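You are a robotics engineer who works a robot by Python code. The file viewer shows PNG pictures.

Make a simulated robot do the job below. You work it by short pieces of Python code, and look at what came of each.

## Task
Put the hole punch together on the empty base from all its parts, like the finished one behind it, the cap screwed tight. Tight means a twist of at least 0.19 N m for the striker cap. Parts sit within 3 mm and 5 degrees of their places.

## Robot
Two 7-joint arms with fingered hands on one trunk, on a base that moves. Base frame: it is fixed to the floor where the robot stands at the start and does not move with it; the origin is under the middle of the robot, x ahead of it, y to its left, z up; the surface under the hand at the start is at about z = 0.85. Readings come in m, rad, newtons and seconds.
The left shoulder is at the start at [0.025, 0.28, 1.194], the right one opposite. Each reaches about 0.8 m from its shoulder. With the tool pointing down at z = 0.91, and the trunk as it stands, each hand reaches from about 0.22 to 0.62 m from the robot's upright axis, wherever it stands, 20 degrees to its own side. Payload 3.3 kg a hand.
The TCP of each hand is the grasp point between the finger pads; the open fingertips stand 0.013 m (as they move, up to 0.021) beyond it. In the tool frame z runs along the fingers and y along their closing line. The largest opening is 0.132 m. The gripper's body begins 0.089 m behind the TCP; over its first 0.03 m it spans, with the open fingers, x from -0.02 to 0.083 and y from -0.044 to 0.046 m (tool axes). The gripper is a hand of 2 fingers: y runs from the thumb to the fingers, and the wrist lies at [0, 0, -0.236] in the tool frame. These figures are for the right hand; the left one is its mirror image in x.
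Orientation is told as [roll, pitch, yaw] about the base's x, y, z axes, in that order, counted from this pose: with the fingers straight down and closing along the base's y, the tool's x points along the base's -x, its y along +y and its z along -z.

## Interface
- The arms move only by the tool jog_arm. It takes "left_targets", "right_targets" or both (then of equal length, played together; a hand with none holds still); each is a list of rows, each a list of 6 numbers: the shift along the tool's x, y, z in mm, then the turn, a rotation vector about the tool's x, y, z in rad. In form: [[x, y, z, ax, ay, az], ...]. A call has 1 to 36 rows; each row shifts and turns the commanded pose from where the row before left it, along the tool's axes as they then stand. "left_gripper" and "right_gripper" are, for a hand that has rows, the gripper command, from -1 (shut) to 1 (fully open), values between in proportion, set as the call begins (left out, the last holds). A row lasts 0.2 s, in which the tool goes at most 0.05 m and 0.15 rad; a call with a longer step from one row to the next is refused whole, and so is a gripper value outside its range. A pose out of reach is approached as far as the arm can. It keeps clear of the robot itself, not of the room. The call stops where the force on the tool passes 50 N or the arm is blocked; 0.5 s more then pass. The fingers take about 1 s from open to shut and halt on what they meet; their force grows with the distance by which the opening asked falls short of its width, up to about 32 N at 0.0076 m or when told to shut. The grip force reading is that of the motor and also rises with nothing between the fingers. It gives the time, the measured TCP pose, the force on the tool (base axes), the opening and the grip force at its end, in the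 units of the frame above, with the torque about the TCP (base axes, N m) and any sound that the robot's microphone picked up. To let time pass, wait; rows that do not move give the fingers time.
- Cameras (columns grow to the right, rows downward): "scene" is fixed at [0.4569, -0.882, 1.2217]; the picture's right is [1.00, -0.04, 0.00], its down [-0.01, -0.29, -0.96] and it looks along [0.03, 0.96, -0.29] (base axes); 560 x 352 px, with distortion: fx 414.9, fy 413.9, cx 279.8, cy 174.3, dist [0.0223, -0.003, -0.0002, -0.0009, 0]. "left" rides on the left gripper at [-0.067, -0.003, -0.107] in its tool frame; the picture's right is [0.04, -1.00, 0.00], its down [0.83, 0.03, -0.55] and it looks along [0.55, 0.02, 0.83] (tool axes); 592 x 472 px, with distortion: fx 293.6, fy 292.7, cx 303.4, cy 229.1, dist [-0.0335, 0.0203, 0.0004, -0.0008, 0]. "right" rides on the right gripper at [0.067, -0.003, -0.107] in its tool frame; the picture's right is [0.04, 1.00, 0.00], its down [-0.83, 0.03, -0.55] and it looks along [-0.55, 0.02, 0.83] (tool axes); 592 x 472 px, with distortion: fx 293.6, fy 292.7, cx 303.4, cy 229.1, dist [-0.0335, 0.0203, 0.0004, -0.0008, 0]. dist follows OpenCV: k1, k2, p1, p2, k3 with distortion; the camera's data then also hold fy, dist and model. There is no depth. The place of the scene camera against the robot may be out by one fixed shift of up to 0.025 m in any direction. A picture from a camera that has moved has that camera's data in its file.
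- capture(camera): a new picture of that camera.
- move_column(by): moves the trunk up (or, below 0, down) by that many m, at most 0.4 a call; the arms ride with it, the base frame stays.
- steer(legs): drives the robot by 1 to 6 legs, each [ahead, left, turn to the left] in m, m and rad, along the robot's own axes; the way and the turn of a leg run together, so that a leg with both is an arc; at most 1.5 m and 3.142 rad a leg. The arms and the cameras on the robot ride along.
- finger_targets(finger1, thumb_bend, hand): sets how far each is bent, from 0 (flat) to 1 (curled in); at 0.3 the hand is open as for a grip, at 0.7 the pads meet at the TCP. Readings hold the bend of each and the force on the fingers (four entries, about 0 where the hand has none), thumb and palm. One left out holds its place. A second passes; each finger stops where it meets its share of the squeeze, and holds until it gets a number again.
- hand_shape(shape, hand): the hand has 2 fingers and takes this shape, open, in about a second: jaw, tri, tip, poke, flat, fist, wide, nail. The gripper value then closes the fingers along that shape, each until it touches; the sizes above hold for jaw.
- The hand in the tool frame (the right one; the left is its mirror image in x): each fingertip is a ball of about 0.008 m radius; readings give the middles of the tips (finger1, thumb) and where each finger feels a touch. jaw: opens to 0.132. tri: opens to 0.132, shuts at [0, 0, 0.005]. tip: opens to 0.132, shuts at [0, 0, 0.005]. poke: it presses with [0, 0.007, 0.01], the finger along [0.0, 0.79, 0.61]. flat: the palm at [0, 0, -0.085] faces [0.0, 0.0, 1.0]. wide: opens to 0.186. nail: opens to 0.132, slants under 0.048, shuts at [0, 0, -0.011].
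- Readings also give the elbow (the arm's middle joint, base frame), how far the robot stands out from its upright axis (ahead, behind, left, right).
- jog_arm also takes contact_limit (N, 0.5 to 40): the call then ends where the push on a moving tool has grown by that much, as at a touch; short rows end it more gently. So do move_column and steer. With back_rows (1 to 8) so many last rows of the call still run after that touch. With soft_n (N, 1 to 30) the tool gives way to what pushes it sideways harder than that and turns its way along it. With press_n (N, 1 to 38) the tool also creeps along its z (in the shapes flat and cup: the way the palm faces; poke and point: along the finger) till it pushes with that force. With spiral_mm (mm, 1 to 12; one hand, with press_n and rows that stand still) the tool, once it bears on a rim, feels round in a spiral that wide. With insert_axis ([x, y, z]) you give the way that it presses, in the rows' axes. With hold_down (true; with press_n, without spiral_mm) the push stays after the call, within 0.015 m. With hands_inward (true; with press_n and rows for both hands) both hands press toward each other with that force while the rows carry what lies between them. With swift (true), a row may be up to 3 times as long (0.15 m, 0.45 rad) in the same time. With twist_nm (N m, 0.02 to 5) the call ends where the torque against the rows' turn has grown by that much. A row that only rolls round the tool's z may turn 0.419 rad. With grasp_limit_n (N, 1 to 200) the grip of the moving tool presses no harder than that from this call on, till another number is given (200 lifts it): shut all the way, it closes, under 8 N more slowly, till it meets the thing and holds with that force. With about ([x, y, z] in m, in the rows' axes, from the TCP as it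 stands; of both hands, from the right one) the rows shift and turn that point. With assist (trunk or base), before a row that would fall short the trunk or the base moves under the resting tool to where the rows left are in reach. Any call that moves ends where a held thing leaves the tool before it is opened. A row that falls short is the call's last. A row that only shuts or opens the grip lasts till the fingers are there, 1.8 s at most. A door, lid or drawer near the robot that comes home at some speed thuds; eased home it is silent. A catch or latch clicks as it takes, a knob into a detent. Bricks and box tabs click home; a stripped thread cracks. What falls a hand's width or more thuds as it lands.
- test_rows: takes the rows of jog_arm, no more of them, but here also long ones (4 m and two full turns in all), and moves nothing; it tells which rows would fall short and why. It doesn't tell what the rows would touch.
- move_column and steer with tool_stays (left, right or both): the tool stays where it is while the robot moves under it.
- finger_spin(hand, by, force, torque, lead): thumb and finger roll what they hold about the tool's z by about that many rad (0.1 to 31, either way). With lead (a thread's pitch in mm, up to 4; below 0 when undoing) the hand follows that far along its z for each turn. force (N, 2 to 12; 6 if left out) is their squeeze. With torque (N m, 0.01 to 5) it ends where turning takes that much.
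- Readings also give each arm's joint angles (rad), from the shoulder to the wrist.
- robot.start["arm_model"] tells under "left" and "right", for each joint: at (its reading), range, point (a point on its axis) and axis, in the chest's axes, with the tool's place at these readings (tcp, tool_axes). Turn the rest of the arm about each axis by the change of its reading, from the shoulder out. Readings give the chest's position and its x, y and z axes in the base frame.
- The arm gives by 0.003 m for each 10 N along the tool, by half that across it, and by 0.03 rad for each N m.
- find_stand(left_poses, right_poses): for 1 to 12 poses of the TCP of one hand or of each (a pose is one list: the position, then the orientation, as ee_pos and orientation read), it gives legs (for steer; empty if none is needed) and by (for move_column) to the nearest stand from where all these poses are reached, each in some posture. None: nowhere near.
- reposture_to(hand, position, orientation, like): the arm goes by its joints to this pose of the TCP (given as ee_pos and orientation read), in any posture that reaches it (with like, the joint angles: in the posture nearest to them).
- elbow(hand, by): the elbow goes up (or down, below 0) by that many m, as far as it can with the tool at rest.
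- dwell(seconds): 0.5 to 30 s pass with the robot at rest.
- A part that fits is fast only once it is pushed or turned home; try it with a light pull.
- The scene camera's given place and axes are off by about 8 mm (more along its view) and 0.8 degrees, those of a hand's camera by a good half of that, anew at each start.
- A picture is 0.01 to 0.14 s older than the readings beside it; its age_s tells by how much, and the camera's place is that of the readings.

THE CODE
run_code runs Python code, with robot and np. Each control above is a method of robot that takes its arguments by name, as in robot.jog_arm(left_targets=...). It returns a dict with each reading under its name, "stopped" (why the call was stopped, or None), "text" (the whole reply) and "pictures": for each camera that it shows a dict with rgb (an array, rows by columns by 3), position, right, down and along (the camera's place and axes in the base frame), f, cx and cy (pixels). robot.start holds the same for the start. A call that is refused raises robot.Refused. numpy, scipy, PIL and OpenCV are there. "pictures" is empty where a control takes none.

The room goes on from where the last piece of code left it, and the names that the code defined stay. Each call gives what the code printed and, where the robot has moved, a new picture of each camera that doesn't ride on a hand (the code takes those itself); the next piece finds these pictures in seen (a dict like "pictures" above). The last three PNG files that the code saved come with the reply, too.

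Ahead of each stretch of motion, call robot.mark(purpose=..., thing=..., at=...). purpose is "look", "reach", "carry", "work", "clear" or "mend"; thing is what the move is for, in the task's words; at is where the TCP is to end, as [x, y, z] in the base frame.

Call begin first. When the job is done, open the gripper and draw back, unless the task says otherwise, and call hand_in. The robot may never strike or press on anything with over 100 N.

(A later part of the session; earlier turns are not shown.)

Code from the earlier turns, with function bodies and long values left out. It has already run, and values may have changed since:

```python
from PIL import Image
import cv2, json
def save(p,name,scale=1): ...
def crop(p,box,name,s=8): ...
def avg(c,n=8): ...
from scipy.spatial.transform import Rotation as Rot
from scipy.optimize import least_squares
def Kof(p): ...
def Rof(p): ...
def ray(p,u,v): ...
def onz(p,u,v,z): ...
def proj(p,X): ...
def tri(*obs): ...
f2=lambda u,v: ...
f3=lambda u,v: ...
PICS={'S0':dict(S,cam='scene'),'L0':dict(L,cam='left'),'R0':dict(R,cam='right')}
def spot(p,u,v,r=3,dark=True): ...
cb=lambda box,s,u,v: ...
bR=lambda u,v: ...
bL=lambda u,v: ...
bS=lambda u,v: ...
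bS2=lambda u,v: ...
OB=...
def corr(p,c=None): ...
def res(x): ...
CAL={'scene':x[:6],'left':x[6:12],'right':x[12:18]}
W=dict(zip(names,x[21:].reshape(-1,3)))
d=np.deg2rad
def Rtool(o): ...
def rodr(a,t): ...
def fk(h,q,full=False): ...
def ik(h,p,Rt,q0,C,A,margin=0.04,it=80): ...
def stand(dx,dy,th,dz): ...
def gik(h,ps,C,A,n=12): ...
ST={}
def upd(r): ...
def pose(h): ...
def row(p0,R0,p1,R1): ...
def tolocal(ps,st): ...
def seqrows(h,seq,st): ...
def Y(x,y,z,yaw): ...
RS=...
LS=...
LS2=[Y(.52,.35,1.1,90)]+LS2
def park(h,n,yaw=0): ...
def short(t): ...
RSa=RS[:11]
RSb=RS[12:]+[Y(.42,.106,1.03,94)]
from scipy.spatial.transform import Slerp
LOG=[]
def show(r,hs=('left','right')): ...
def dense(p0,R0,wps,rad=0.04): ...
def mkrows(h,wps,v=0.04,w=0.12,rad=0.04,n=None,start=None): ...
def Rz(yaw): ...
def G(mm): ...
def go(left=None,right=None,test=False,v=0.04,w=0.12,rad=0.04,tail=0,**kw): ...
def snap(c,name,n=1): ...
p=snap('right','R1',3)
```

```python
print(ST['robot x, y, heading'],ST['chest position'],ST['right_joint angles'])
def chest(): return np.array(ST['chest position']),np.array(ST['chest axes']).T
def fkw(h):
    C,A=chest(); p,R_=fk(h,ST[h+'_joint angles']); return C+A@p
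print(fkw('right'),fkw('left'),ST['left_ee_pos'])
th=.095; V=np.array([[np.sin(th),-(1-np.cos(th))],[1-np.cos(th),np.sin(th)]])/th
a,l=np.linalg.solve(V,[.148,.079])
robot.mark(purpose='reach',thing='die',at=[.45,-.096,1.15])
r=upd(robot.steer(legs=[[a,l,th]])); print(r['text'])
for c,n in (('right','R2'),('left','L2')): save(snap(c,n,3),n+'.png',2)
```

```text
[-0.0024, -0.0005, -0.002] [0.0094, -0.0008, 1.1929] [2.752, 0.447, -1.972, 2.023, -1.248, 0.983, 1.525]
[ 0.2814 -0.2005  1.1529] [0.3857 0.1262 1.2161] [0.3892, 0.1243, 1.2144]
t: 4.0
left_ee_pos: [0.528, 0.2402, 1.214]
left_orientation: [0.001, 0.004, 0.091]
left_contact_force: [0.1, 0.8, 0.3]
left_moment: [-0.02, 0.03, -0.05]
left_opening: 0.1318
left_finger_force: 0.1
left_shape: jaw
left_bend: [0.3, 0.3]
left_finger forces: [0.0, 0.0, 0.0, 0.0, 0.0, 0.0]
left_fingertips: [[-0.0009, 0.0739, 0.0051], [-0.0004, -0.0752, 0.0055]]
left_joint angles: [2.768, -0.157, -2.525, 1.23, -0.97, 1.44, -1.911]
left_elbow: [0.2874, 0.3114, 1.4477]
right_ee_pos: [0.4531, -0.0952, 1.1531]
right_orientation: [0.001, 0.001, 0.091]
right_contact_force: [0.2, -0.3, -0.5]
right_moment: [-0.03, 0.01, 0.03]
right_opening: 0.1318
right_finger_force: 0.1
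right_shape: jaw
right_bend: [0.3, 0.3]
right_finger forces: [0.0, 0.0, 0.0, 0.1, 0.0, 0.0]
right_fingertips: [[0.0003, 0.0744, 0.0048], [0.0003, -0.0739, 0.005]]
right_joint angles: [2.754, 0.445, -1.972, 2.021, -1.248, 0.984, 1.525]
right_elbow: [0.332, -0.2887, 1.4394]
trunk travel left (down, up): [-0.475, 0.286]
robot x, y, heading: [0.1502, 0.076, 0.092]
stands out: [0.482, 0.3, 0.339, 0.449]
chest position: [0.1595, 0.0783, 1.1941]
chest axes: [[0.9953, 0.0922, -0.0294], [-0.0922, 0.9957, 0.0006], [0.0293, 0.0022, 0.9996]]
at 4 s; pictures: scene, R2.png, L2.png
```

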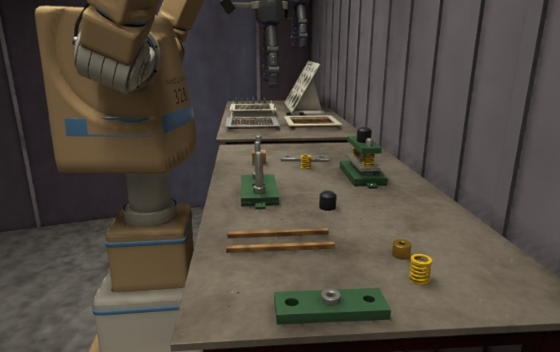

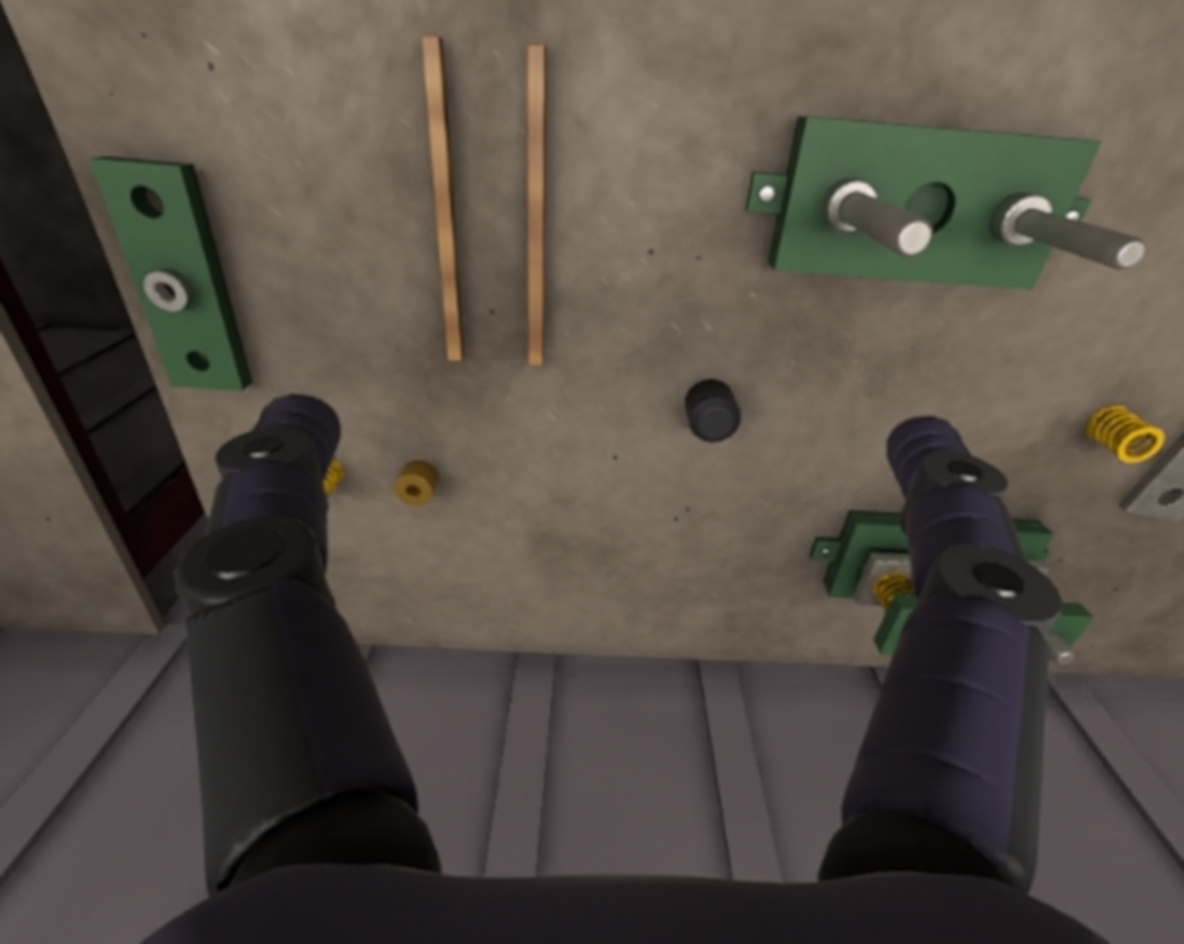

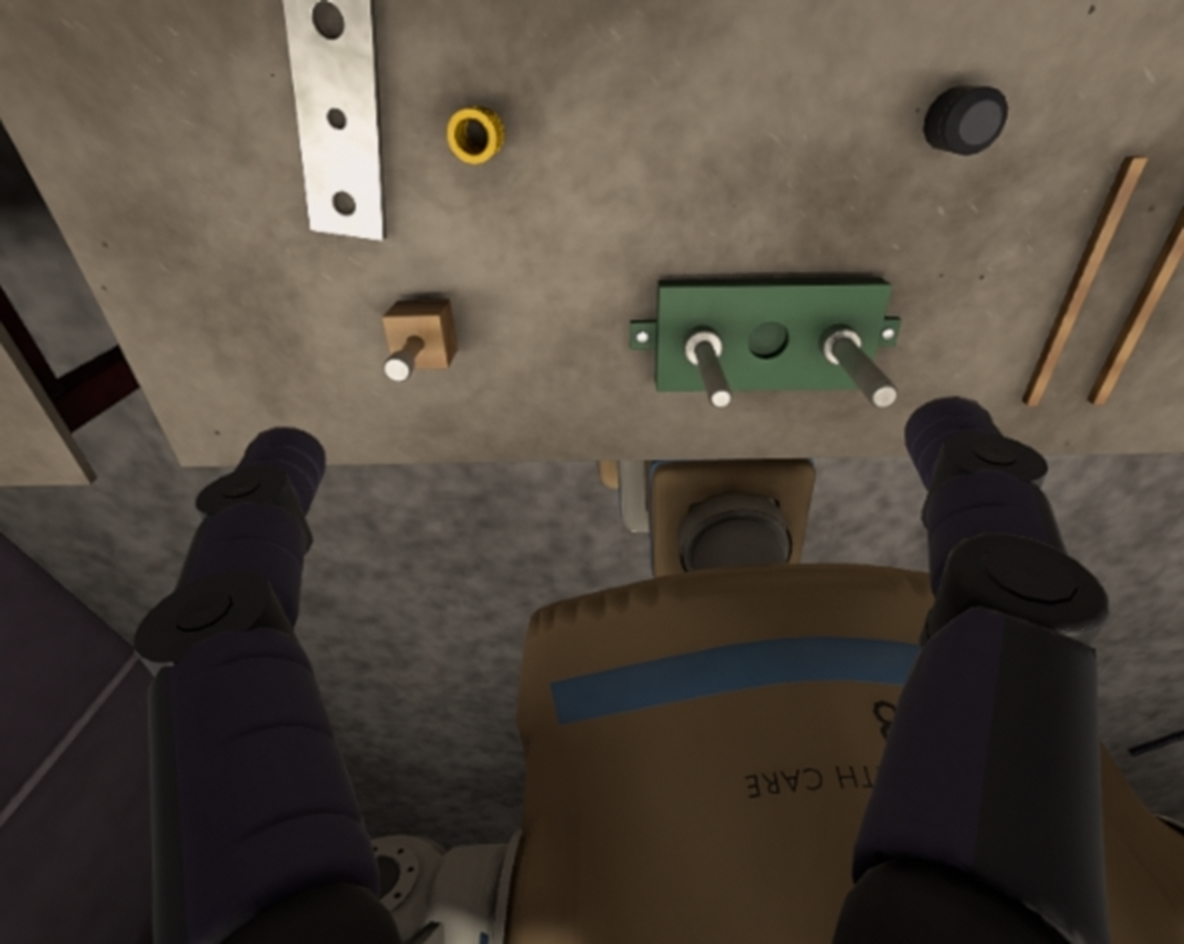

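```python
from scipy.ndimage import map_coordinates, gaussian_filter
def fimg(p):
    if '_f' not in p: p['_f']=gaussian_filter(p['rgb'].astype(np.float32),(0.5,0.5,0))
    return p['_f']
def edges(p,uv,nrm,rng_=3.,pol=0):
    I=fimg(p); s=np.arange(-rng_-.5,rng_+.501,.25)
    pts=uv[:,None,:]+s[None,:,None]*nrm[:,None,:]
    V=np.stack([map_coordinates(I[...,c],[pts[...,1],pts[...,0]],order=3 if False else 1,mode='nearest') for c in range(3)],-1)
    D=V[:,4:]-V[:,:-4]; sm=s[2:-2]
    g=np.linalg.norm(D,axis=2)
    if not np.isscalar(pol): g=np.clip(D@np.array(pol,float),0,None)
    elif pol: g=g*(np.sign(D.sum(2))==pol)
    k=g.argmax(1); off=np.zeros(len(uv)); gm=g.max(1)
    for i in range(len(uv)):
        a,b=max(0,k[i]-6),min(len(sm),k[i]+7); w_=np.clip(g[i,a:b]-.6*gm[i],0,None); off[i]=(w_*sm[a:b]).sum()/(w_.sum()+1e-9)
    ok=(k>0)&(k<len(sm)-1)&(gm>4)&(uv[:,0]>2)&(uv[:,0]<I.shape[1]-3)&(uv[:,1]>2)&(uv[:,1]<I.shape[0]-3)
    return uv+off[:,None]*nrm,ok
def rays(p,uv):
    n=cv2.undistortPoints(np.array(uv,float).reshape(-1,1,2),Kof(p),np.array(p['dist'],float))[:,0]
    return np.c_[n,np.ones(len(n))]@Rof(p).T
def onzs(p,uv,z):
    D=rays(p,uv); o=p['position']; return o+D*((z-o[2])/D[:,2])[:,None]
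OV=[]
def fitc(p,c,r,arc=(0,360),rng_=3.,pol=0,fixr=False,n=48):
    """horizontal circle at height c[2]; p is a corrected picture; arc in degrees about base z"""
    c=np.array(c,float); a=d(np.linspace(arc[0],arc[1],n,endpoint=False)); E=np.c_[np.cos(a),np.sin(a),0*a]
    for it,rg in enumerate((rng_,max(rng_*.6,1.5),1.5)):
        uv=proj(p,c+r*E); T=proj(p,c+r*np.c_[np.cos(a+.01),np.sin(a+.01),0*a])-uv; N=np.c_[T[:,1],-T[:,0]]; N/=np.linalg.norm(N,axis=1)[:,None]
        N*=np.sign(((proj(p,c+r*1.01*E)-uv)*N).sum(1))[:,None]
        e,ok=edges(p,uv,N,rg,pol)
        if ok.sum()<6: return c,r,9,None
        X=onzs(p,e[ok],c[2]); px=np.linalg.norm(c-p['position'])/p['f']
        f=lambda x:(np.linalg.norm(X[:,:2]-x[:2],axis=1)-(r if fixr else x[2]))/px
        s=least_squares(f,[c[0],c[1],r],loss='cauchy',f_scale=.3,x_scale=1e-3); c[:2]=s.x[:2]; r=r if fixr else s.x[2]
    OV.append((proj(p,c+r*E),e[ok]))
    return c,r,float(np.median(np.abs(s.fun))),proj(p,c)[0]
def overlay(p,name,box=None,s=3,extra=[]):
    im=p['rgb']; box=box or (0,0,im.shape[1],im.shape[0]); box=[int(b) for b in box]
    I=np.array(Image.fromarray(im).crop(box).resize(((box[2]-box[0])*s,(box[3]-box[1])*s),Image.BICUBIC))
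    T=lambda u:tuple(int(round(z)) for z in ((np.array(u)-box[:2]+.5)*s-.5))
    for m,e in OV:
        for u in m: cv2.circle(I,T(u),1,(255,0,0),-1)
    for u in extra: cv2.drawMarker(I,T(u),(0,255,255),cv2.MARKER_CROSS,9,1)
    OV.clear(); Image.fromarray(I).save(name)
def cp(k): fimg(PICS[k]); return corr(PICS[k])
L2,R2=cp('L2'),cp('R2')
def addc(name,k,uv,z,r,**kw):
    p=cp(k); c=onz(p,*uv,z) if uv is not None else np.array(W[name]); c,r,e,u=fitc(p,c,r,**kw)
    print(name,k,c,'dia %.1f'%(r*2000),'err %.2f'%e)
    if u is not None: OB.setdefault(name,{})[k]=tuple(u); W.setdefault(name,c)
    return c
addc('p_big','L2',f2(328,19),.855,.0095); addc('p_mid','L2',f2(336,118),.855,.006); addc('p_small','L2',f2(344,203),.855,.0075)
addc('spring2','L2',f2(472,135),.8836,.0165,pol=(-1,-1,2),arc=(60,260)); addc('pin','L2',f2(396,369),.9355,.008,pol=-1)
addc('postA','L2',f2(884,396),.9685,.007,pol=-1); addc('postB','L2',f2(721,398),.9685,.0055,pol=-1); addc('b_recess','L2',f2(768,339),.8684,.0155,pol=1)
addc('cap','L2',f2(980,121),.884,.012,pol=-1)
overlay(L2,'a.png',(130,0,520,220),4)
addc('postA','R2',f2(913,237),.9685,.007,pol=-1); addc('postB','R2',f2(1130,253),.9685,.0055,pol=-1); addc('b_recess','R2',f2(930,207),.8684,.0155,pol=1,arc=(0,200))
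addc('r_big','R2',f2(147,201),.8624,.0095,pol=1); addc('r_small','R2',f2(197,360),.8624,.0075,pol=1); addc('boss','R2',f2(164,291),.8722,.0135,pol=-1)
addc('die','R2',f2(413,490),.87,.005,pol=1); addc('cap','R2',f2(714,420),.884,.012,pol=-1)
overlay(R2,'b.png',(40,50,592,270),3)
```

```text
p_big L2 [0.6179 0.4267 0.855 ] dia 19.9 err 0.04
p_mid L2 [0.5627 0.4324 0.855 ] dia 12.8 err 0.03
p_small L2 [0.5072 0.4379 0.855 ] dia 16.8 err 0.03
spring2 L2 [0.5587 0.3335 0.8836] dia 32.7 err 0.05
pin L2 [0.4114 0.3879 0.9355] dia 16.5 err 0.11
postA L2 [0.4253 0.0505 0.9685] dia 14.9 err 0.10
postB L2 [0.4176 0.1605 0.9685] dia 11.7 err 0.08
b_recess L2 [0.4217 0.1063 0.8684] dia 32.9 err 0.10
cap L2 [0.5846 0.003  0.884 ] dia 25.4 err 0.07
postA R2 [0.4259 0.0497 0.9685] dia 15.0 err 0.08
postB R2 [0.4186 0.1582 0.9685] dia 11.8 err 0.14
b_recess R2 [0.4225 0.1036 0.8684] dia 32.4 err 0.04
r_big R2 [ 0.4848 -0.3912  0.8624] dia 19.2 err 0.03
r_small R2 [ 0.5952 -0.3859  0.8624] dia 15.4 err 0.08
boss R2 [ 0.5401 -0.3886  0.8722] dia 27.1 err 0.07
die R2 [ 0.6882 -0.229   0.87  ] dia 11.1 err 0.06
cap R2 [0.5834 0.0008 0.884 ] dia 25.8 err 0.10
at 4 s; pictures: a.png, b.png
```

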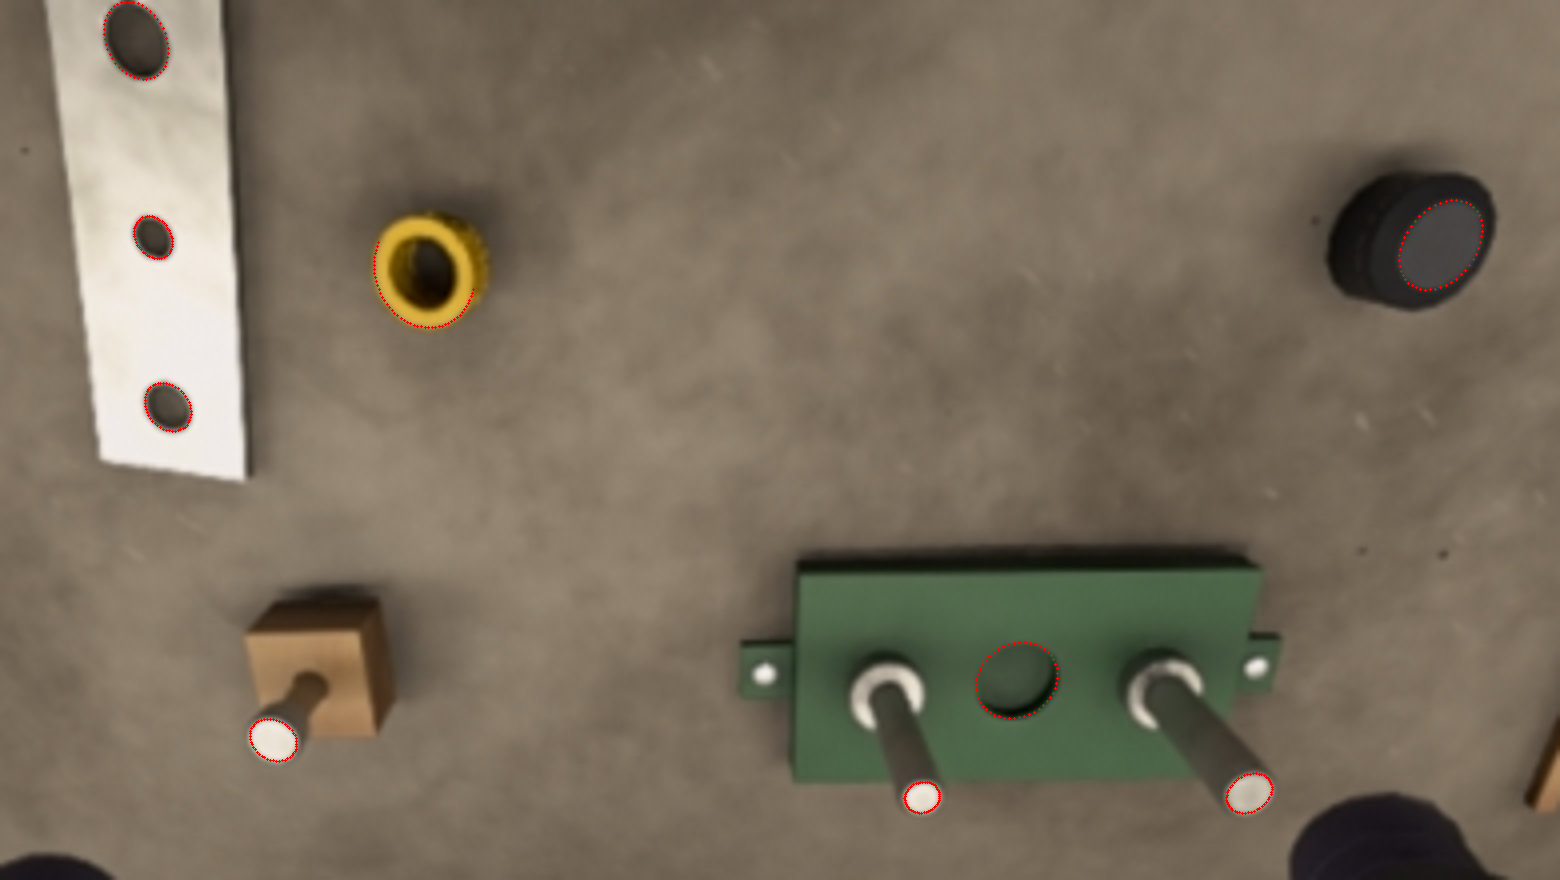

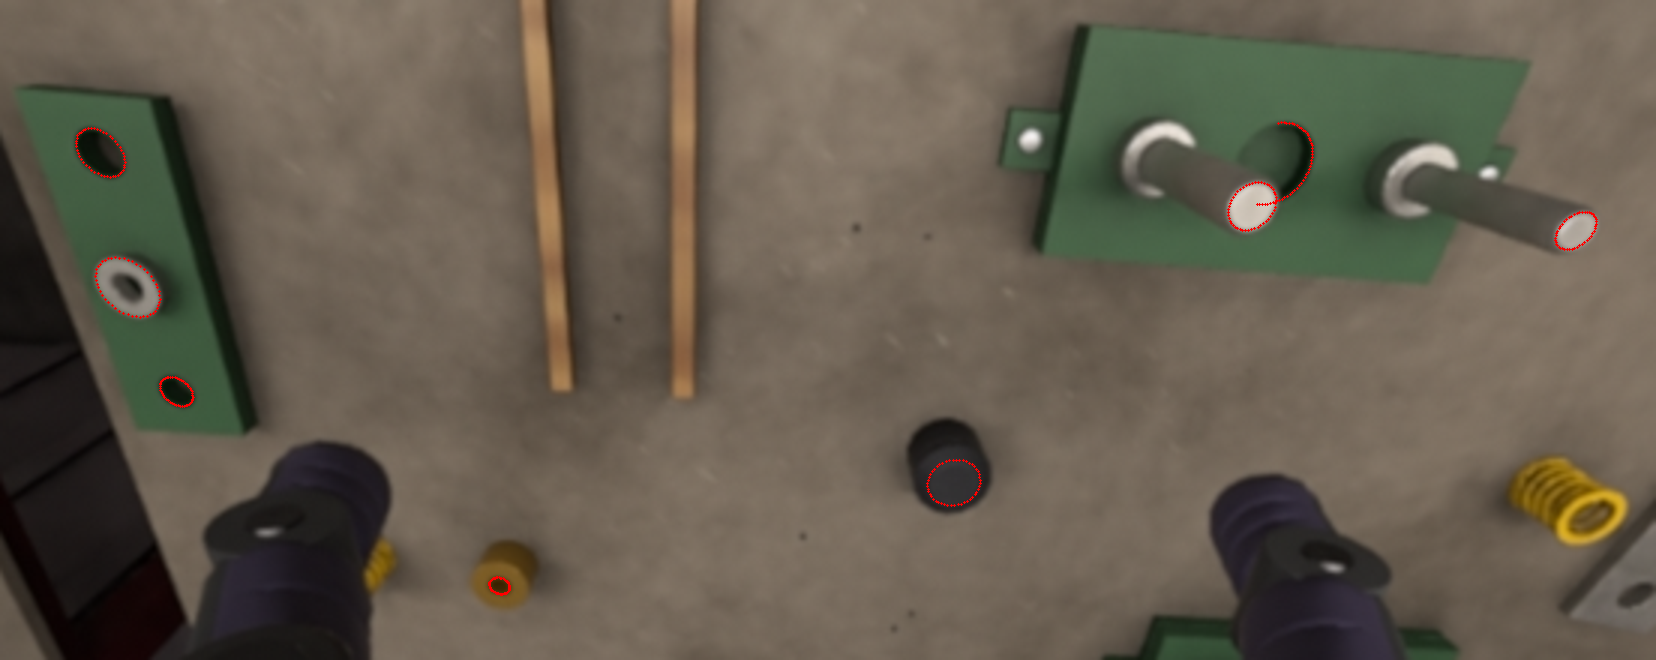

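```python
robot.mark(purpose='reach',thing='die',at=[.687,-.228,.935])
r=go(right=[([.66,-.213,1.02],35),([.687,-.228,.935],40)],left=[([.558,.41,1.04],-5),([.562,.432,.945],-5.8)],right_gripper=G(56),left_gripper=G(80),rad=.06)
if r:
    print(r['right_fingertips'],r['left_fingertips'],r['right_joint angles'],r['left_joint angles'])
    for c,n in (('right','R3'),('left','L3')): save(snap(c,n,3),n+'.png',2)
```

```text
t=7.4 stopped=None
 left p=[0.5594, 0.4312, 0.9446] o=[-0.06, -0.23, -5.79] F=[0.4, -0.3, -0.3] M=[-0.02, 0.01, -0.02] open=0.0785 ff=0.0
 right p=[0.6869, -0.2272, 0.9337] o=[0.17, 0.06, 40.16] F=[-0.1, 0.3, -0.8] M=[0.03, 0.01, 0.02] open=0.0561 ff=0.1
 left joints allow a turn about the tool's z of: [0.698, -5.411]
 right joints allow a turn about the tool's z of: [3.142, -3.142]
[[-0.0006, 0.036, 0.0046], [-0.0003, -0.0358, 0.0041]] [[0.0002, 0.0477, 0.0052], [-0.0007, -0.0493, 0.0039]] [1.965, 0.401, -2.339, 1.03, -1.196, 0.6, 0.003] [2.119, 0.56, -2.251, 1.593, -1.169, 0.422, -2.363]
at 7 s; pictures: scene, R3.png, L3.png
```

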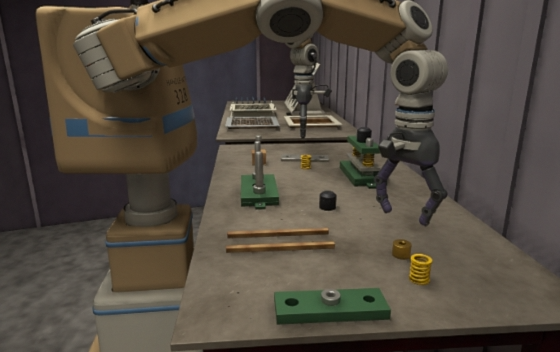

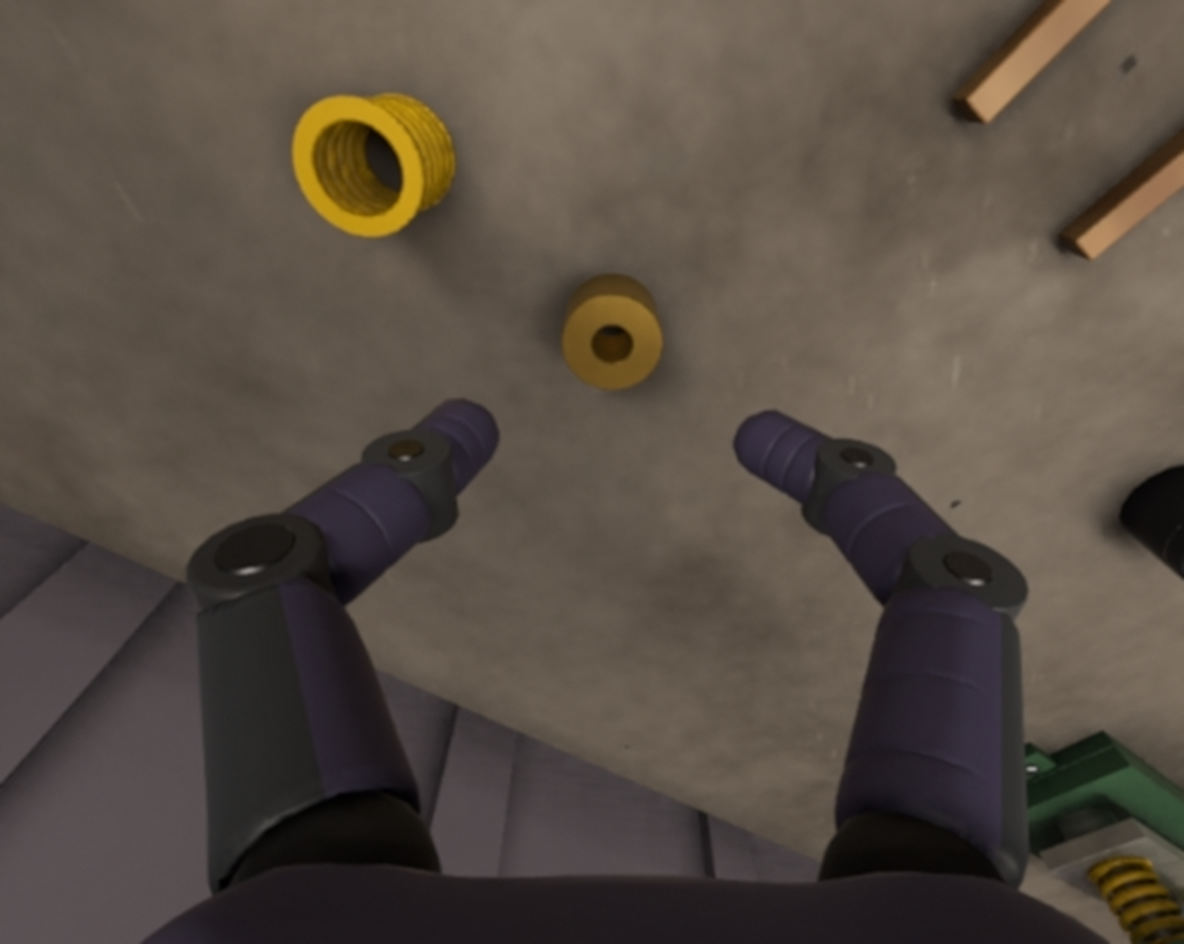

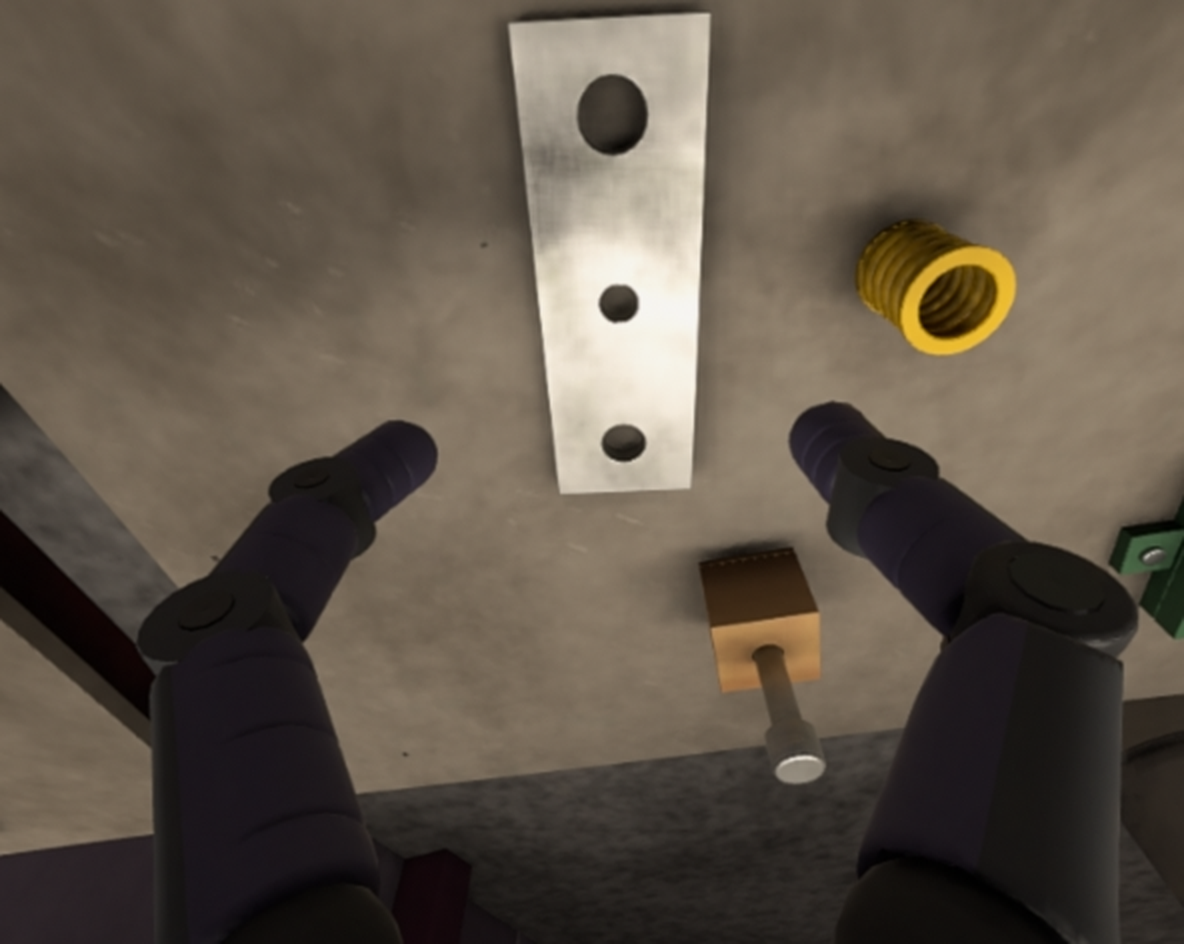

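```python
def fitball(p,uv,rpx,arc,n=40):
    """circle on the unit sphere of view rays; returns pixel of centre and angular radius. arc in picture degrees (0=right, 90=up)"""
    fimg(p); c=np.array(uv,float); a=d(np.linspace(*arc,n)); N=np.c_[np.cos(a),-np.sin(a)]; pts=c+rpx*N
    dirc=rays(p,[c])[0]; dirc/=np.linalg.norm(dirc); ang=rpx/p['f']; Rm=Rof(p)
    for rg in (4,2.5,1.5):
        e1=Rm[:,0]-dirc*(dirc@Rm[:,0]); e1/=np.linalg.norm(e1); e2=np.cross(dirc,e1)
        pts=proj(p,p['position']+dirc*np.cos(ang)+np.sin(ang)*(N[:,:1]*e1+N[:,1:]*e2))
        e,ok=edges(p,pts,N,rg,pol=1); D=rays(p,e[ok]); D/=np.linalg.norm(D,axis=1)[:,None]
        def f(x):
            v=dirc+x[0]*e1+x[1]*e2; v/=np.linalg.norm(v); return (np.arccos(D@v)-x[2])*p['f']
        s=least_squares(f,[0,0,ang],loss='cauchy',f_scale=.4); dirc=dirc+s.x[0]*e1+s.x[1]*e2; dirc/=np.linalg.norm(dirc); ang=s.x[2]
    OV.append((pts,e)); return proj(p,p['position']+dirc)[0],ang
TIP=[]
for k,lst in (('R3',[((463,435),(-50,130),1),((770,445),(50,230),0)]),('L3',[((402,456),(-50,120),0),((826,438),(60,220),1)])):
    p=PICS[k]
    for uv,arc,i in lst:
        u,ang=fitball(p,f2(*uv),17.5,arc); t=np.array(p['tips'][i]); X=p['tcp'][0]+p['tcp'][1]@t
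        print(k,u,'r mm %.1f'%(np.sin(ang)*np.linalg.norm(X-p['position'])*1000),'nominal',proj(p,X)[0],'cal',proj(corr(p),X)[0],t)
        TIP.append((k,u,X))
    overlay(p,k+'t.png',(150,170,460,290),5)
addc('die','R3',f2(612,343),.87,.0055,pol=1); addc('dieO','R3',f2(612,343),.87,.0145,pol=(-1,-1,1),arc=(-60,140))
addc('spring1','R3',f2(358,165),.8836,.0165,pol=(-1,-1,2),arc=(170,400)); addc('spring1I','R3',f2(358,165),.8836,.0115,pol=(1,1,0))
addc('p_big','L3',f2(612,114),.855,.0095); addc('p_mid','L3',f2(618,303),.855,.006); addc('p_small','L3',f2(623,442),.855,.0075)
addc('spring2','L3',f2(958,301),.8836,.0165,pol=(-1,-1,2),arc=(150,390));addc('spring2I','L3',f2(958,301),.8836,.0115,pol=(1,1,0)); addc('pin','L3',f2(799,768),.9355,.008,pol=-1)
OV.clear()
```

```text
R3 [229.9293 217.6495] r mm 8.3 nominal [221.6446 215.5135] cal [224.0157 218.465 ] [-0.0003 -0.0358  0.0041]
R3 [383.7872 221.688 ] r mm 7.6 nominal [383.3187 221.2995] cal [378.0879 224.1825] [-0.0006  0.036   0.0046]
L3 [199.6126 227.5979] r mm 8.1 nominal [199.9668 213.2914] cal [196.9264 219.1979] [0.0002 0.0477 0.0052]
L3 [415.0034 220.3972] r mm 8.8 nominal [417.9481 205.6082] cal [416.7753 211.8374] [-0.0007 -0.0493  0.0039]
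die R3 [ 0.6853 -0.2258  0.87  ] dia 13.0 err 0.11
dieO R3 [ 0.6852 -0.2258  0.87  ] dia 31.6 err 0.11
spring1 R3 [ 0.6901 -0.3084  0.8836] dia 32.1 err 0.05
spring1I R3 [ 0.6901 -0.3083  0.8836] dia 22.2 err 0.11
p_big L3 [0.6157 0.422  0.855 ] dia 20.5 err 0.06
p_mid L3 [0.5599 0.4275 0.855 ] dia 13.4 err 0.07
p_small L3 [0.5041 0.4329 0.855 ] dia 17.2 err 0.04
spring2 L3 [0.5561 0.3283 0.8836] dia 32.4 err 0.04
spring2I L3 [0.5561 0.3282 0.8836] dia 22.3 err 0.06
pin L3 [0.4051 0.3819 0.9355] dia 18.6 err 0.23
at 7 s; pictures: R3t.png, L3t.png
```

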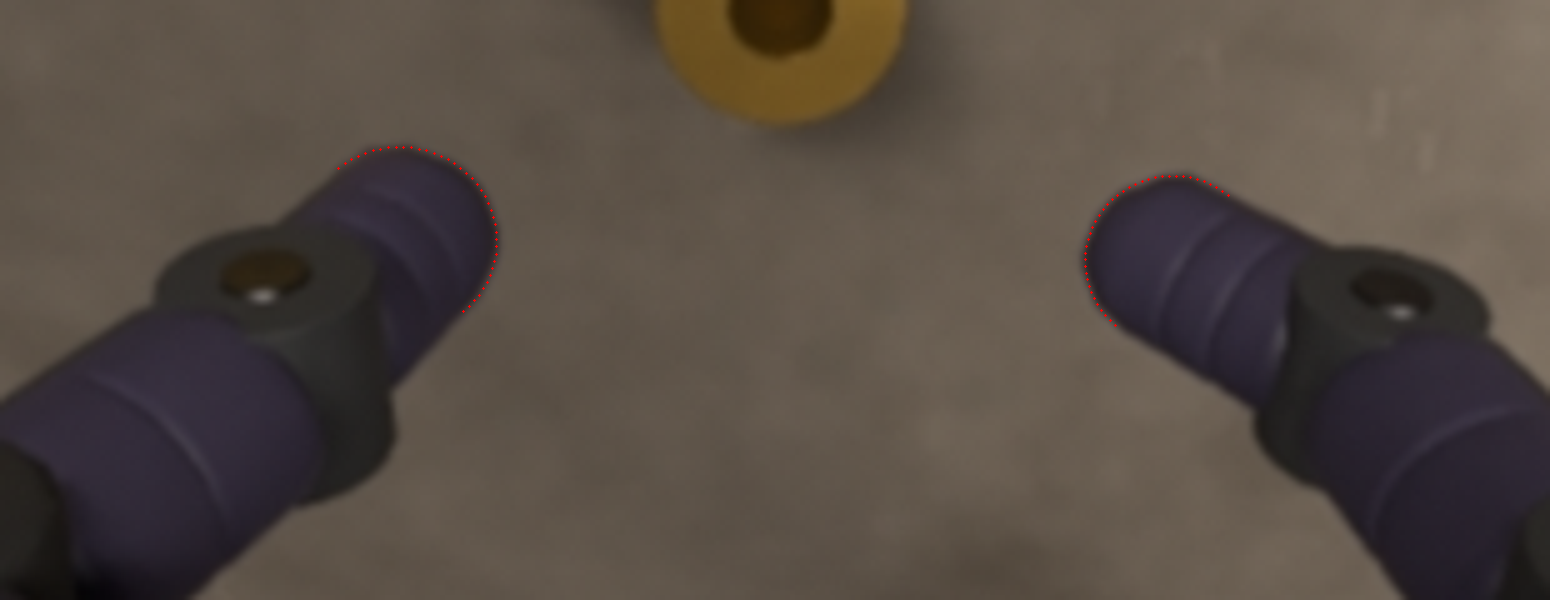

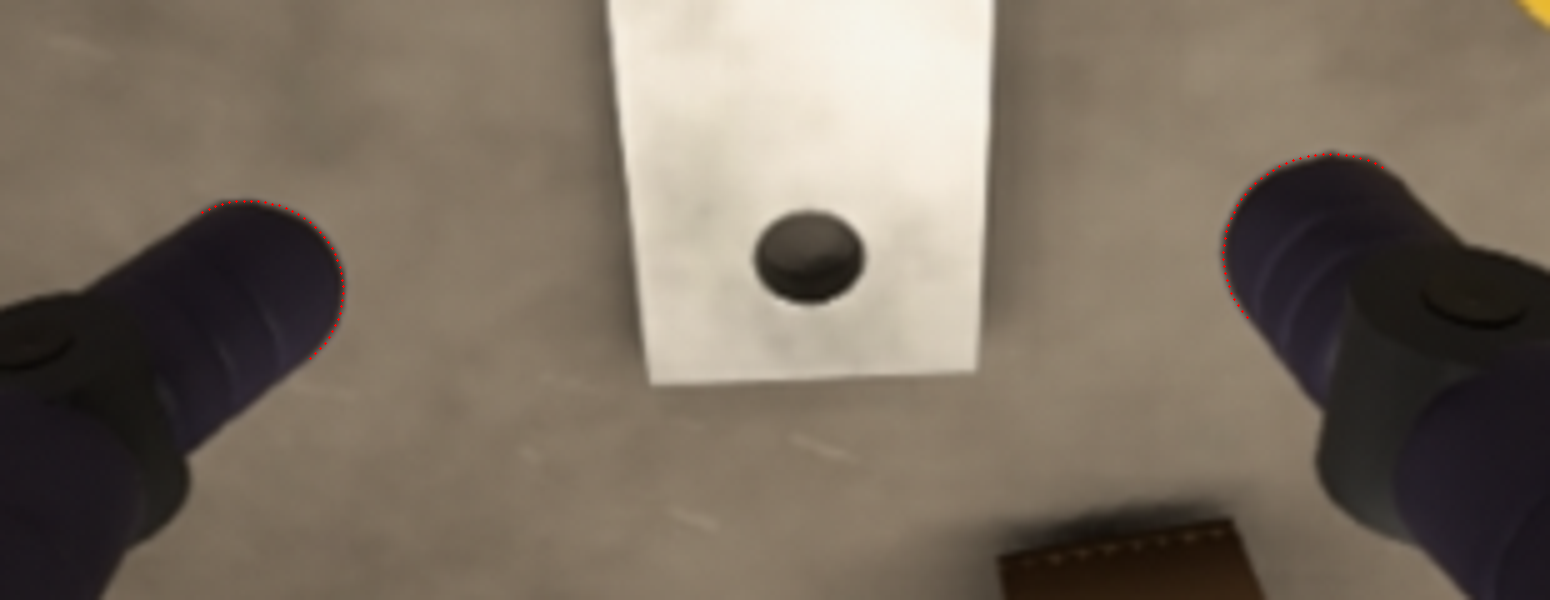

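```python
from scipy.sparse import lil_matrix
DP={}
def toolcorr(p,e):
    # small error e of the read TCP pose: shift (base) and turn about the TCP
    t=p['tcp'][0]; Re=Rot.from_rotvec(e[3:]).as_matrix(); q=dict(p)
    q['position']=t+e[:3]+Re@(p['position']-t); q['right'],q['down'],q['along']=(Re@Rof(p)).T; return q
for k,c in (('L0','left'),('R0','right')): PICS[k]['tcp']=(np.array(robot.start[c+'_ee_pos']),Rtool(robot.start[c+'_orientation']))
def cp(k):
    fimg(PICS[k]); q=corr(PICS[k]); return toolcorr(q,DP[k]) if k in DP else q
def fitquad(p,Cs,rng_=3.,spans=None,pol=0):
    """corners Cs (4x3, same z); fits four lines, returns the corners"""
    Cs=np.array(Cs,float); z=Cs[0,2]
    for rg in (rng_,1.5):
        Ls=[]
        for i in range(4):
            A_,B_=Cs[i],Cs[(i+1)%4]; t=np.linspace(.06,.94,40)
            if spans and spans[i] is not None: t=np.concatenate([np.linspace(a,b,20) for a,b in spans[i]])
            X=A_+t[:,None]*(B_-A_); uv=proj(p,X); T=proj(p,X+1e-3*(B_-A_))-uv; N=np.c_[T[:,1],-T[:,0]]; N/=np.linalg.norm(N,axis=1)[:,None]
            N*=np.sign(((uv-proj(p,Cs.mean(0)))*N).sum(1))[:,None]
            e,ok=edges(p,uv,N,rg,pol); dv=(B_-A_)[:2]/np.linalg.norm((B_-A_)[:2]); nv=np.array([-dv[1],dv[0]]); M=(A_+B_)[:2]/2
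            if ok.sum()<6: Ls.append((M,dv)); continue
            Xe=onzs(p,e[ok],z)[:,:2]-M; px=np.linalg.norm(A_-p['position'])/p['f']
            s=least_squares(lambda x:(Xe@nv-x[0]-x[1]*(Xe@dv))/px,[np.median(Xe@nv),0],loss='cauchy',f_scale=.25,x_scale=[1e-3,1e-2])
            Ls.append((M+s.x[0]*nv,dv+s.x[1]*nv))
            if rg==1.5: OV.append((e[ok],e))
        for i in range(4):
            (a,u),(b,v)=Ls[i-1],Ls[i]; t=np.linalg.solve(np.c_[u,-v],b-a); Cs[i,:2]=a+t[0]*u
    return Cs
def inside(p,u,m=4): return m<u[0]<p['rgb'].shape[1]-m and m<u[1]<p['rgb'].shape[0]-m
def addquad(pre,k,Cs=None,skip=(),**kw):
    p=cp(k); Cs=fitquad(p,[W[pre+'c%d'%i] for i in (1,2,3,4)] if Cs is None else Cs,**kw)
    print(pre,k,'sides',np.round([np.linalg.norm(Cs[i]-Cs[i-1])*1000 for i in range(4)],1),Cs.mean(0))
    for i in range(4):
        u=proj(p,Cs[i])[0]; W.setdefault(pre+'c%d'%(i+1),Cs[i])
        if inside(p,u) and i+1 not in skip: OB.setdefault(pre+'c%d'%(i+1),{})[k]=tuple(u)
GR=(1,-2,1)
for k in ('L0','L2','R1','R2'): addquad('b_',k,pol=(0,-1,0) if False else 0)
addquad('b_','R0',skip=(4,))
for k in ('R0','R2'): addquad('r_',k)
p=cp('L3'); addquad('p_','L3',[onz(p,*f2(*u),.855) for u in ((510,23),(710,14),(691,488),(560,493))],pol=-1)
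p=cp('L2'); 
for n,u in (('p_c3',(383,240)),('p_c4',(311,231))): OB[n]['L2']=f2(*u)
OB['p_c3']['L0']=f2(167,56); OB['p_c4']['L0']=f2(78,49)
OV.clear()
def sp(n,k,u,dark=True,r=3): OB.setdefault(n,{})[k]=spot(PICS[k],*f2(*u),r=r,dark=dark); W.setdefault(n,onz(cp(k),*OB[n][k],.847))
sp('t_sp1','R2',(698,257)); sp('t_sp2','R2',(651,252)); sp('t_sp4','R2',(211,66)); sp('t_sp5','R2',(144,35))
sp('t_sp1','L2',(941,275)); sp('t_sp2','L2',(982,277)); sp('t_sp2','R1',(764,457)); sp('t_sp4','R1',(422,366)); sp('t_sp3','R1',(596,269))
sp('t_sp6','R2',(492,312)); sp('t_sp6','R0',(641,440)); sp('t_sp6','R3',(1129,64),r=5)
sp('t_sp7','R2',(615,457)); sp('t_sp7','R0',(745,547)); sp('t_sp7','R3',(955,504),r=4); sp('t_sp7','L2',(1092,9)); sp('t_sp7','R1',(732,600))
sp('t_sp8','L2',(272,75)); sp('t_sp8','L3',(484,244))
sp('t_sp9','L2',(217,433)); sp('t_sp9','L3',(405,754)); sp('t_sp9','L0',(57,333))
sp('screwA','R2',(767,193),False,5); sp('screwA','L2',(888,333),False,4); sp('screwA','R1',(861,414),False,4); sp('screwA','L0',(783,122),False,6)
sp('screwB','L2',(642,337),False,4); sp('screwB','L0',(491,157),False,6)
for k in ('L0','R0'): addc('postA',k,None,0,.0073,pol=-1); addc('b_recess',k,None,0,.016,pol=1)
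addc('postB','L0',None,0,.0058,pol=-1); addc('pin','L0',None,0,.008,pol=-1); addc('postB','R1',f2(1167,492),.968,.0058,pol=-1)
addc('cap','R0',f2(845,520),.884,.012,pol=-1)
OV.clear()
for n in ('dieO','spring1I','spring2I'): OB.pop(n,None)
TIPC=[(k,u,PICS[k]['tcp'][1].T@(X-PICS[k]['tcp'][0])) for k,u,X in TIP]
TIPC=[(k,u,np.array([0,t[1],.0045])) for k,u,t in TIPC]
ZS={'t_':.847,'b_':.868,'r_':.862,'p_':.855,'post':.968,'spring':.883}
def BA(verbose=True):
    global CAL
    names=[n for n in OB if len(OB[n])>=2 or any(n.startswith(z) for z in ZS)]
    ks=[k for k in PICS if PICS[k]['cam']!='scene' and any(k in OB[n] for n in names)]; zs=list(ZS); cams=['scene','left','right']
    o1=18; o2=o1+len(zs); o3=o2+6*len(ks)
    byk={k:[(i,OB[n][k]) for i,n in enumerate(names) if k in OB[n]] for k in PICS}; byk={k:(np.array([a for a,b in v]),np.array([b for a,b in v])) for k,v in byk.items() if v}
    zi=[(i,j) for i,n in enumerate(names) for j,z in enumerate(zs) if n.startswith(z)]
    def res(x,det=False):
        c={cm:x[6*i:6*i+6] for i,cm in enumerate(cams)}; X=x[o3:].reshape(-1,3); r=[]; D={}
        for k,(ii,uv) in byk.items():
            p=PICS[k]; q=corr(p,c[p['cam']])
            if k in ks: j=o2+6*ks.index(k); q=toolcorr(q,x[j:j+6])
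            e=proj(q,X[ii])-uv; D[k]=(ii,e); r.append(e.ravel()/(.5 if p['cam']=='scene' else .3))
        r=np.concatenate(r); r=np.sign(r)*np.sqrt(4*np.log1p(r*r/4)); r=[r]
        for k,u,t in TIPC:
            p=PICS[k]; e=proj(corr(p,c[p['cam']]),p['tcp'][0]+p['tcp'][1]@t)[0]-u; r.append(e/1.2); D['tip',k,round(t[1],3)]=e
        r.append(np.array([(X[i,2]-x[o1+j])/.0002 for i,j in zi]))
        r+=[x[:3]/.015,x[3:6]/.012]
        for o in (6,12): r+=[x[o:o+3]/.003,x[o+3:o+6]/.006]
        E=x[o2:o3].reshape(-1,6); r+=[E[:,:3].ravel()/.001,E[:,3:].ravel()/.002]
        r.append(np.array([(x[o1]-.85)/.01]+[(x[o1+zs.index(z)]-v)/s for z,v,s in ZPRI]))
        return D if det else np.concatenate(r)
    x0=np.r_[np.concatenate([CAL[c] for c in cams]),[ZS[z] for z in zs],np.concatenate([DP.get(k,np.zeros(6)) for k in ks]),np.concatenate([W[n] for n in names])]
    s=least_squares(res,x0,x_scale=1e-3,max_nfev=25); x=s.x
    CAL={cm:x[6*i:6*i+6] for i,cm in enumerate(cams)}
    for j,z in enumerate(zs): ZS[z]=x[o1+j]
    for j,k in enumerate(ks): DP[k]=x[o2+6*j:o2+6*j+6]
    for n,X in zip(names,x[o3:].reshape(-1,3)): W[n]=X
    cov=np.linalg.pinv(s.jac.T@s.jac); sd=np.sqrt(np.diag(cov))
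    for i,cm in enumerate(cams): print(cm,CAL[cm],'+-',sd[6*i:6*i+6])
    print({z:round(v,4) for z,v in ZS.items()},'sd z',sd[o1].round(4),'rms',np.std(s.fun).round(2))
    if verbose:
        for k,v in res(x,True).items():
            if k[0]=='tip': print(k,v)
            else: print(k,'rms %.2f'%np.sqrt((v[1]**2).mean()),DP.get(k),[(names[i],e.round(1).tolist()) for i,e in zip(*v) if np.abs(e).max()>1])
ZPRI=[]
BA()
for n in W:
    if not n.startswith('t_'): print(n,W[n])
```

```text
b_ L0 sides [181.   90.2 179.2  90.6] [0.4191 0.1065 0.8684]
b_ L2 sides [179.5  90.7 180.   90.8] [0.4213 0.1059 0.8684]
b_ R1 sides [179.4  90.  179.2  89.6] [0.4223 0.1046 0.8684]
b_ R2 sides [179.   90.1 179.1  90.7] [0.4222 0.1037 0.8684]
b_ R0 sides [182.2  95.2 178.5  94.9] [0.4179 0.1059 0.8684]
r_ R0 sides [155.8  54.4 156.6  54.2] [ 0.5378 -0.3853  0.8623]
r_ R2 sides [159.   54.2 158.6  54.6] [ 0.5387 -0.3884  0.8623]
p_ L3 sides [159.2  54.6 158.6  54.5] [0.5598 0.4275 0.855 ]
postA L0 [0.4232 0.0505 0.9685] dia 14.7 err 0.07
b_recess L0 [0.4195 0.1062 0.8683] dia 33.7 err 0.07
postA R0 [0.4234 0.0506 0.9685] dia 15.0 err 0.13
b_recess R0 [0.4205 0.1053 0.8683] dia 31.8 err 0.05
postB L0 [0.4154 0.1609 0.9671] dia 11.6 err 0.08
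pin L0 [0.41   0.3886 0.9355] dia 16.6 err 0.10
postB R1 [0.4154 0.1565 0.968 ] dia 6.6 err 0.32
cap R0 [0.5801 0.0019 0.884 ] dia 25.1 err 0.12
scene [ 0.0023  0.0148 -0.0023 -0.0116 -0.0158 -0.0017] +- [0.0022 0.0015 0.0023 0.0015 0.0023 0.0027]
left [ 0.0004 -0.0059 -0.0003  0.0019  0.0004  0.0053] +- [0.0005 0.0005 0.0008 0.0021 0.0021 0.002 ]
right [-0.0016  0.0004 -0.0064  0.0083 -0.0018  0.0029] +- [0.0005 0.0005 0.0009 0.0019 0.0019 0.002 ]
{'t_': np.float64(0.849), 'b_': np.float64(0.8705), 'r_': np.float64(0.8648), 'p_': np.float64(0.8582), 'post': np.float64(0.9694), 'spring': np.float64(0.8861)} sd z 0.001 rms 0.61
S0 rms 0.25 None [('t_cornerR', [-0.0, -1.1])]
L0 rms 0.21 [ 0.0002  0.0001  0.0002 -0.0002 -0.0012  0.0002] []
R0 rms 0.58 [ 0.0009 -0.0007  0.0002 -0.0001 -0.0005  0.0002] [('b_c1', [-0.6, 3.8])]
R1 rms 0.42 [-0.0001  0.0007 -0.     -0.0004  0.0009  0.0013] [('postB', [0.3, 1.6])]
R2 rms 0.35 [-0.0006  0.0009  0.0007  0.0005  0.0009 -0.0008] [('r_c1', [0.0, 1.7]), ('r_c2', [0.1, 1.5])]
L2 rms 0.17 [-0.0015 -0.0009 -0.0006 -0.001   0.0013 -0.    ] []
R3 rms 0.05 [ 0.0005 -0.0005 -0.      0.0001 -0.0003 -0.0009] []
L3 rms 0.07 [ 0.0006  0.0004 -0.0004  0.0006 -0.0001 -0.001 ] []
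('tip', 'R3', np.float64(-0.036)) [-0.326 -0.764]
('tip', 'R3', np.float64(0.036)) [0.0321 0.2928]
('tip', 'L3', np.float64(0.048)) [-1.0266  0.2708]
('tip', 'L3', np.float64(-0.049)) [ 0.893  -0.8323]
screwA [0.4291 0.0028 0.8578]
b_c1 [0.3841 0.0124 0.8705]
b_c2 [0.474  0.0179 0.8705]
b_c3 [0.4626 0.1969 0.8705]
b_c4 [0.3725 0.1916 0.8705]
b_recess [0.4236 0.1046 0.8704]
postA [0.4267 0.0498 0.9694]
postB [0.4198 0.1595 0.9693]
pin [0.4157 0.3843 0.9383]
r_big [ 0.484  -0.3883  0.8648]
r_small [ 0.5935 -0.3831  0.8648]
r_c1 [ 0.4622 -0.4164  0.8648]
r_c2 [ 0.4592 -0.3628  0.8648]
r_c3 [ 0.6151 -0.3551  0.8648]
r_c4 [ 0.6176 -0.4086  0.8648]
boss [ 0.5387 -0.3857  0.8744]
die [ 0.687  -0.2282  0.8725]
spring1 [ 0.6914 -0.3096  0.8861]
p_big [0.62   0.4217 0.8581]
p_mid [0.5654 0.4274 0.8582]
p_small [0.5107 0.433  0.8582]
spring2 [0.561  0.3302 0.8862]
cap [0.585  0.0011 0.8848]
dieO [ 0.6852 -0.2258  0.87  ]
spring1I [ 0.6901 -0.3083  0.8836]
spring2I [0.5561 0.3282 0.8836]
p_c1 [0.6454 0.4459 0.8582]
p_c2 [0.6399 0.3928 0.8582]
p_c3 [0.4853 0.4085 0.8581]
p_c4 [0.4905 0.4619 0.8582]
screwB [0.4168 0.2067 0.8584]
at 7 s; pictures: none, as the robot has not moved
```

```python
OB['b_c1'].pop('R0'); OB['postB'].pop('R1'); OB['r_c1'].pop('R2'); OB['r_c2'].pop('R2')
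def ring(p,c,r,n=60):
    a=np.linspace(0,2*np.pi,n,endpoint=False); return proj(p,np.array(c)+r*np.c_[np.cos(a),np.sin(a),0*a])
for k,nm in (('R1','a.png'),('R2','b.png')):
    p=cp(k); c=W['b_recess']; u=proj(p,c)[0]
    OV.append((ring(p,c,.0163),None)); OV.append((ring(p,c-[0,0,.010],.0163,30),None))
    for pn in ('postA','postB'):
        OV.append((ring(p,[*W[pn][:2],.8835],.0135,30),None)); OV.append((ring(p,[*W[pn][:2],.8705],.0135,16),None))
    overlay(p,nm,(u[0]-60,u[1]-25,u[0]+70,u[1]+35),12)
p=cp('S0'); 
for pn in ('postA','postB'):
    OV.append((ring(p,[*W[pn][:2],.8835],.0135,30),None)); OV.append((ring(p,[*W[pn][:2],.8705],.0135,16),None))
OV.append((ring(p,W['die'],.0155,30),None));OV.append((ring(p,[*W['die'][:2],.849],.0155,30),None))
overlay(p,'c.png',(230,120,440,300),7)
C,A=chest()
p0,R0=pose('left')
for yw in (-86,-95,-105):
    seq=[Y(.565,.427,.865,-5.8),Y(.54,.38,1.02,-20),Y(.4235,.105,1.01,yw),Y(.4235,.105,.895,yw)]
    print(yw,short(robot.test_rows(left_targets=seqrows('left',seq,(0,0,0,0)))['text']))
```

```text
-86 every row is in reach
-95 every row is in reach
-105 every row is in reach
at 7 s; pictures: scene, a.png, b.png, c.png
```

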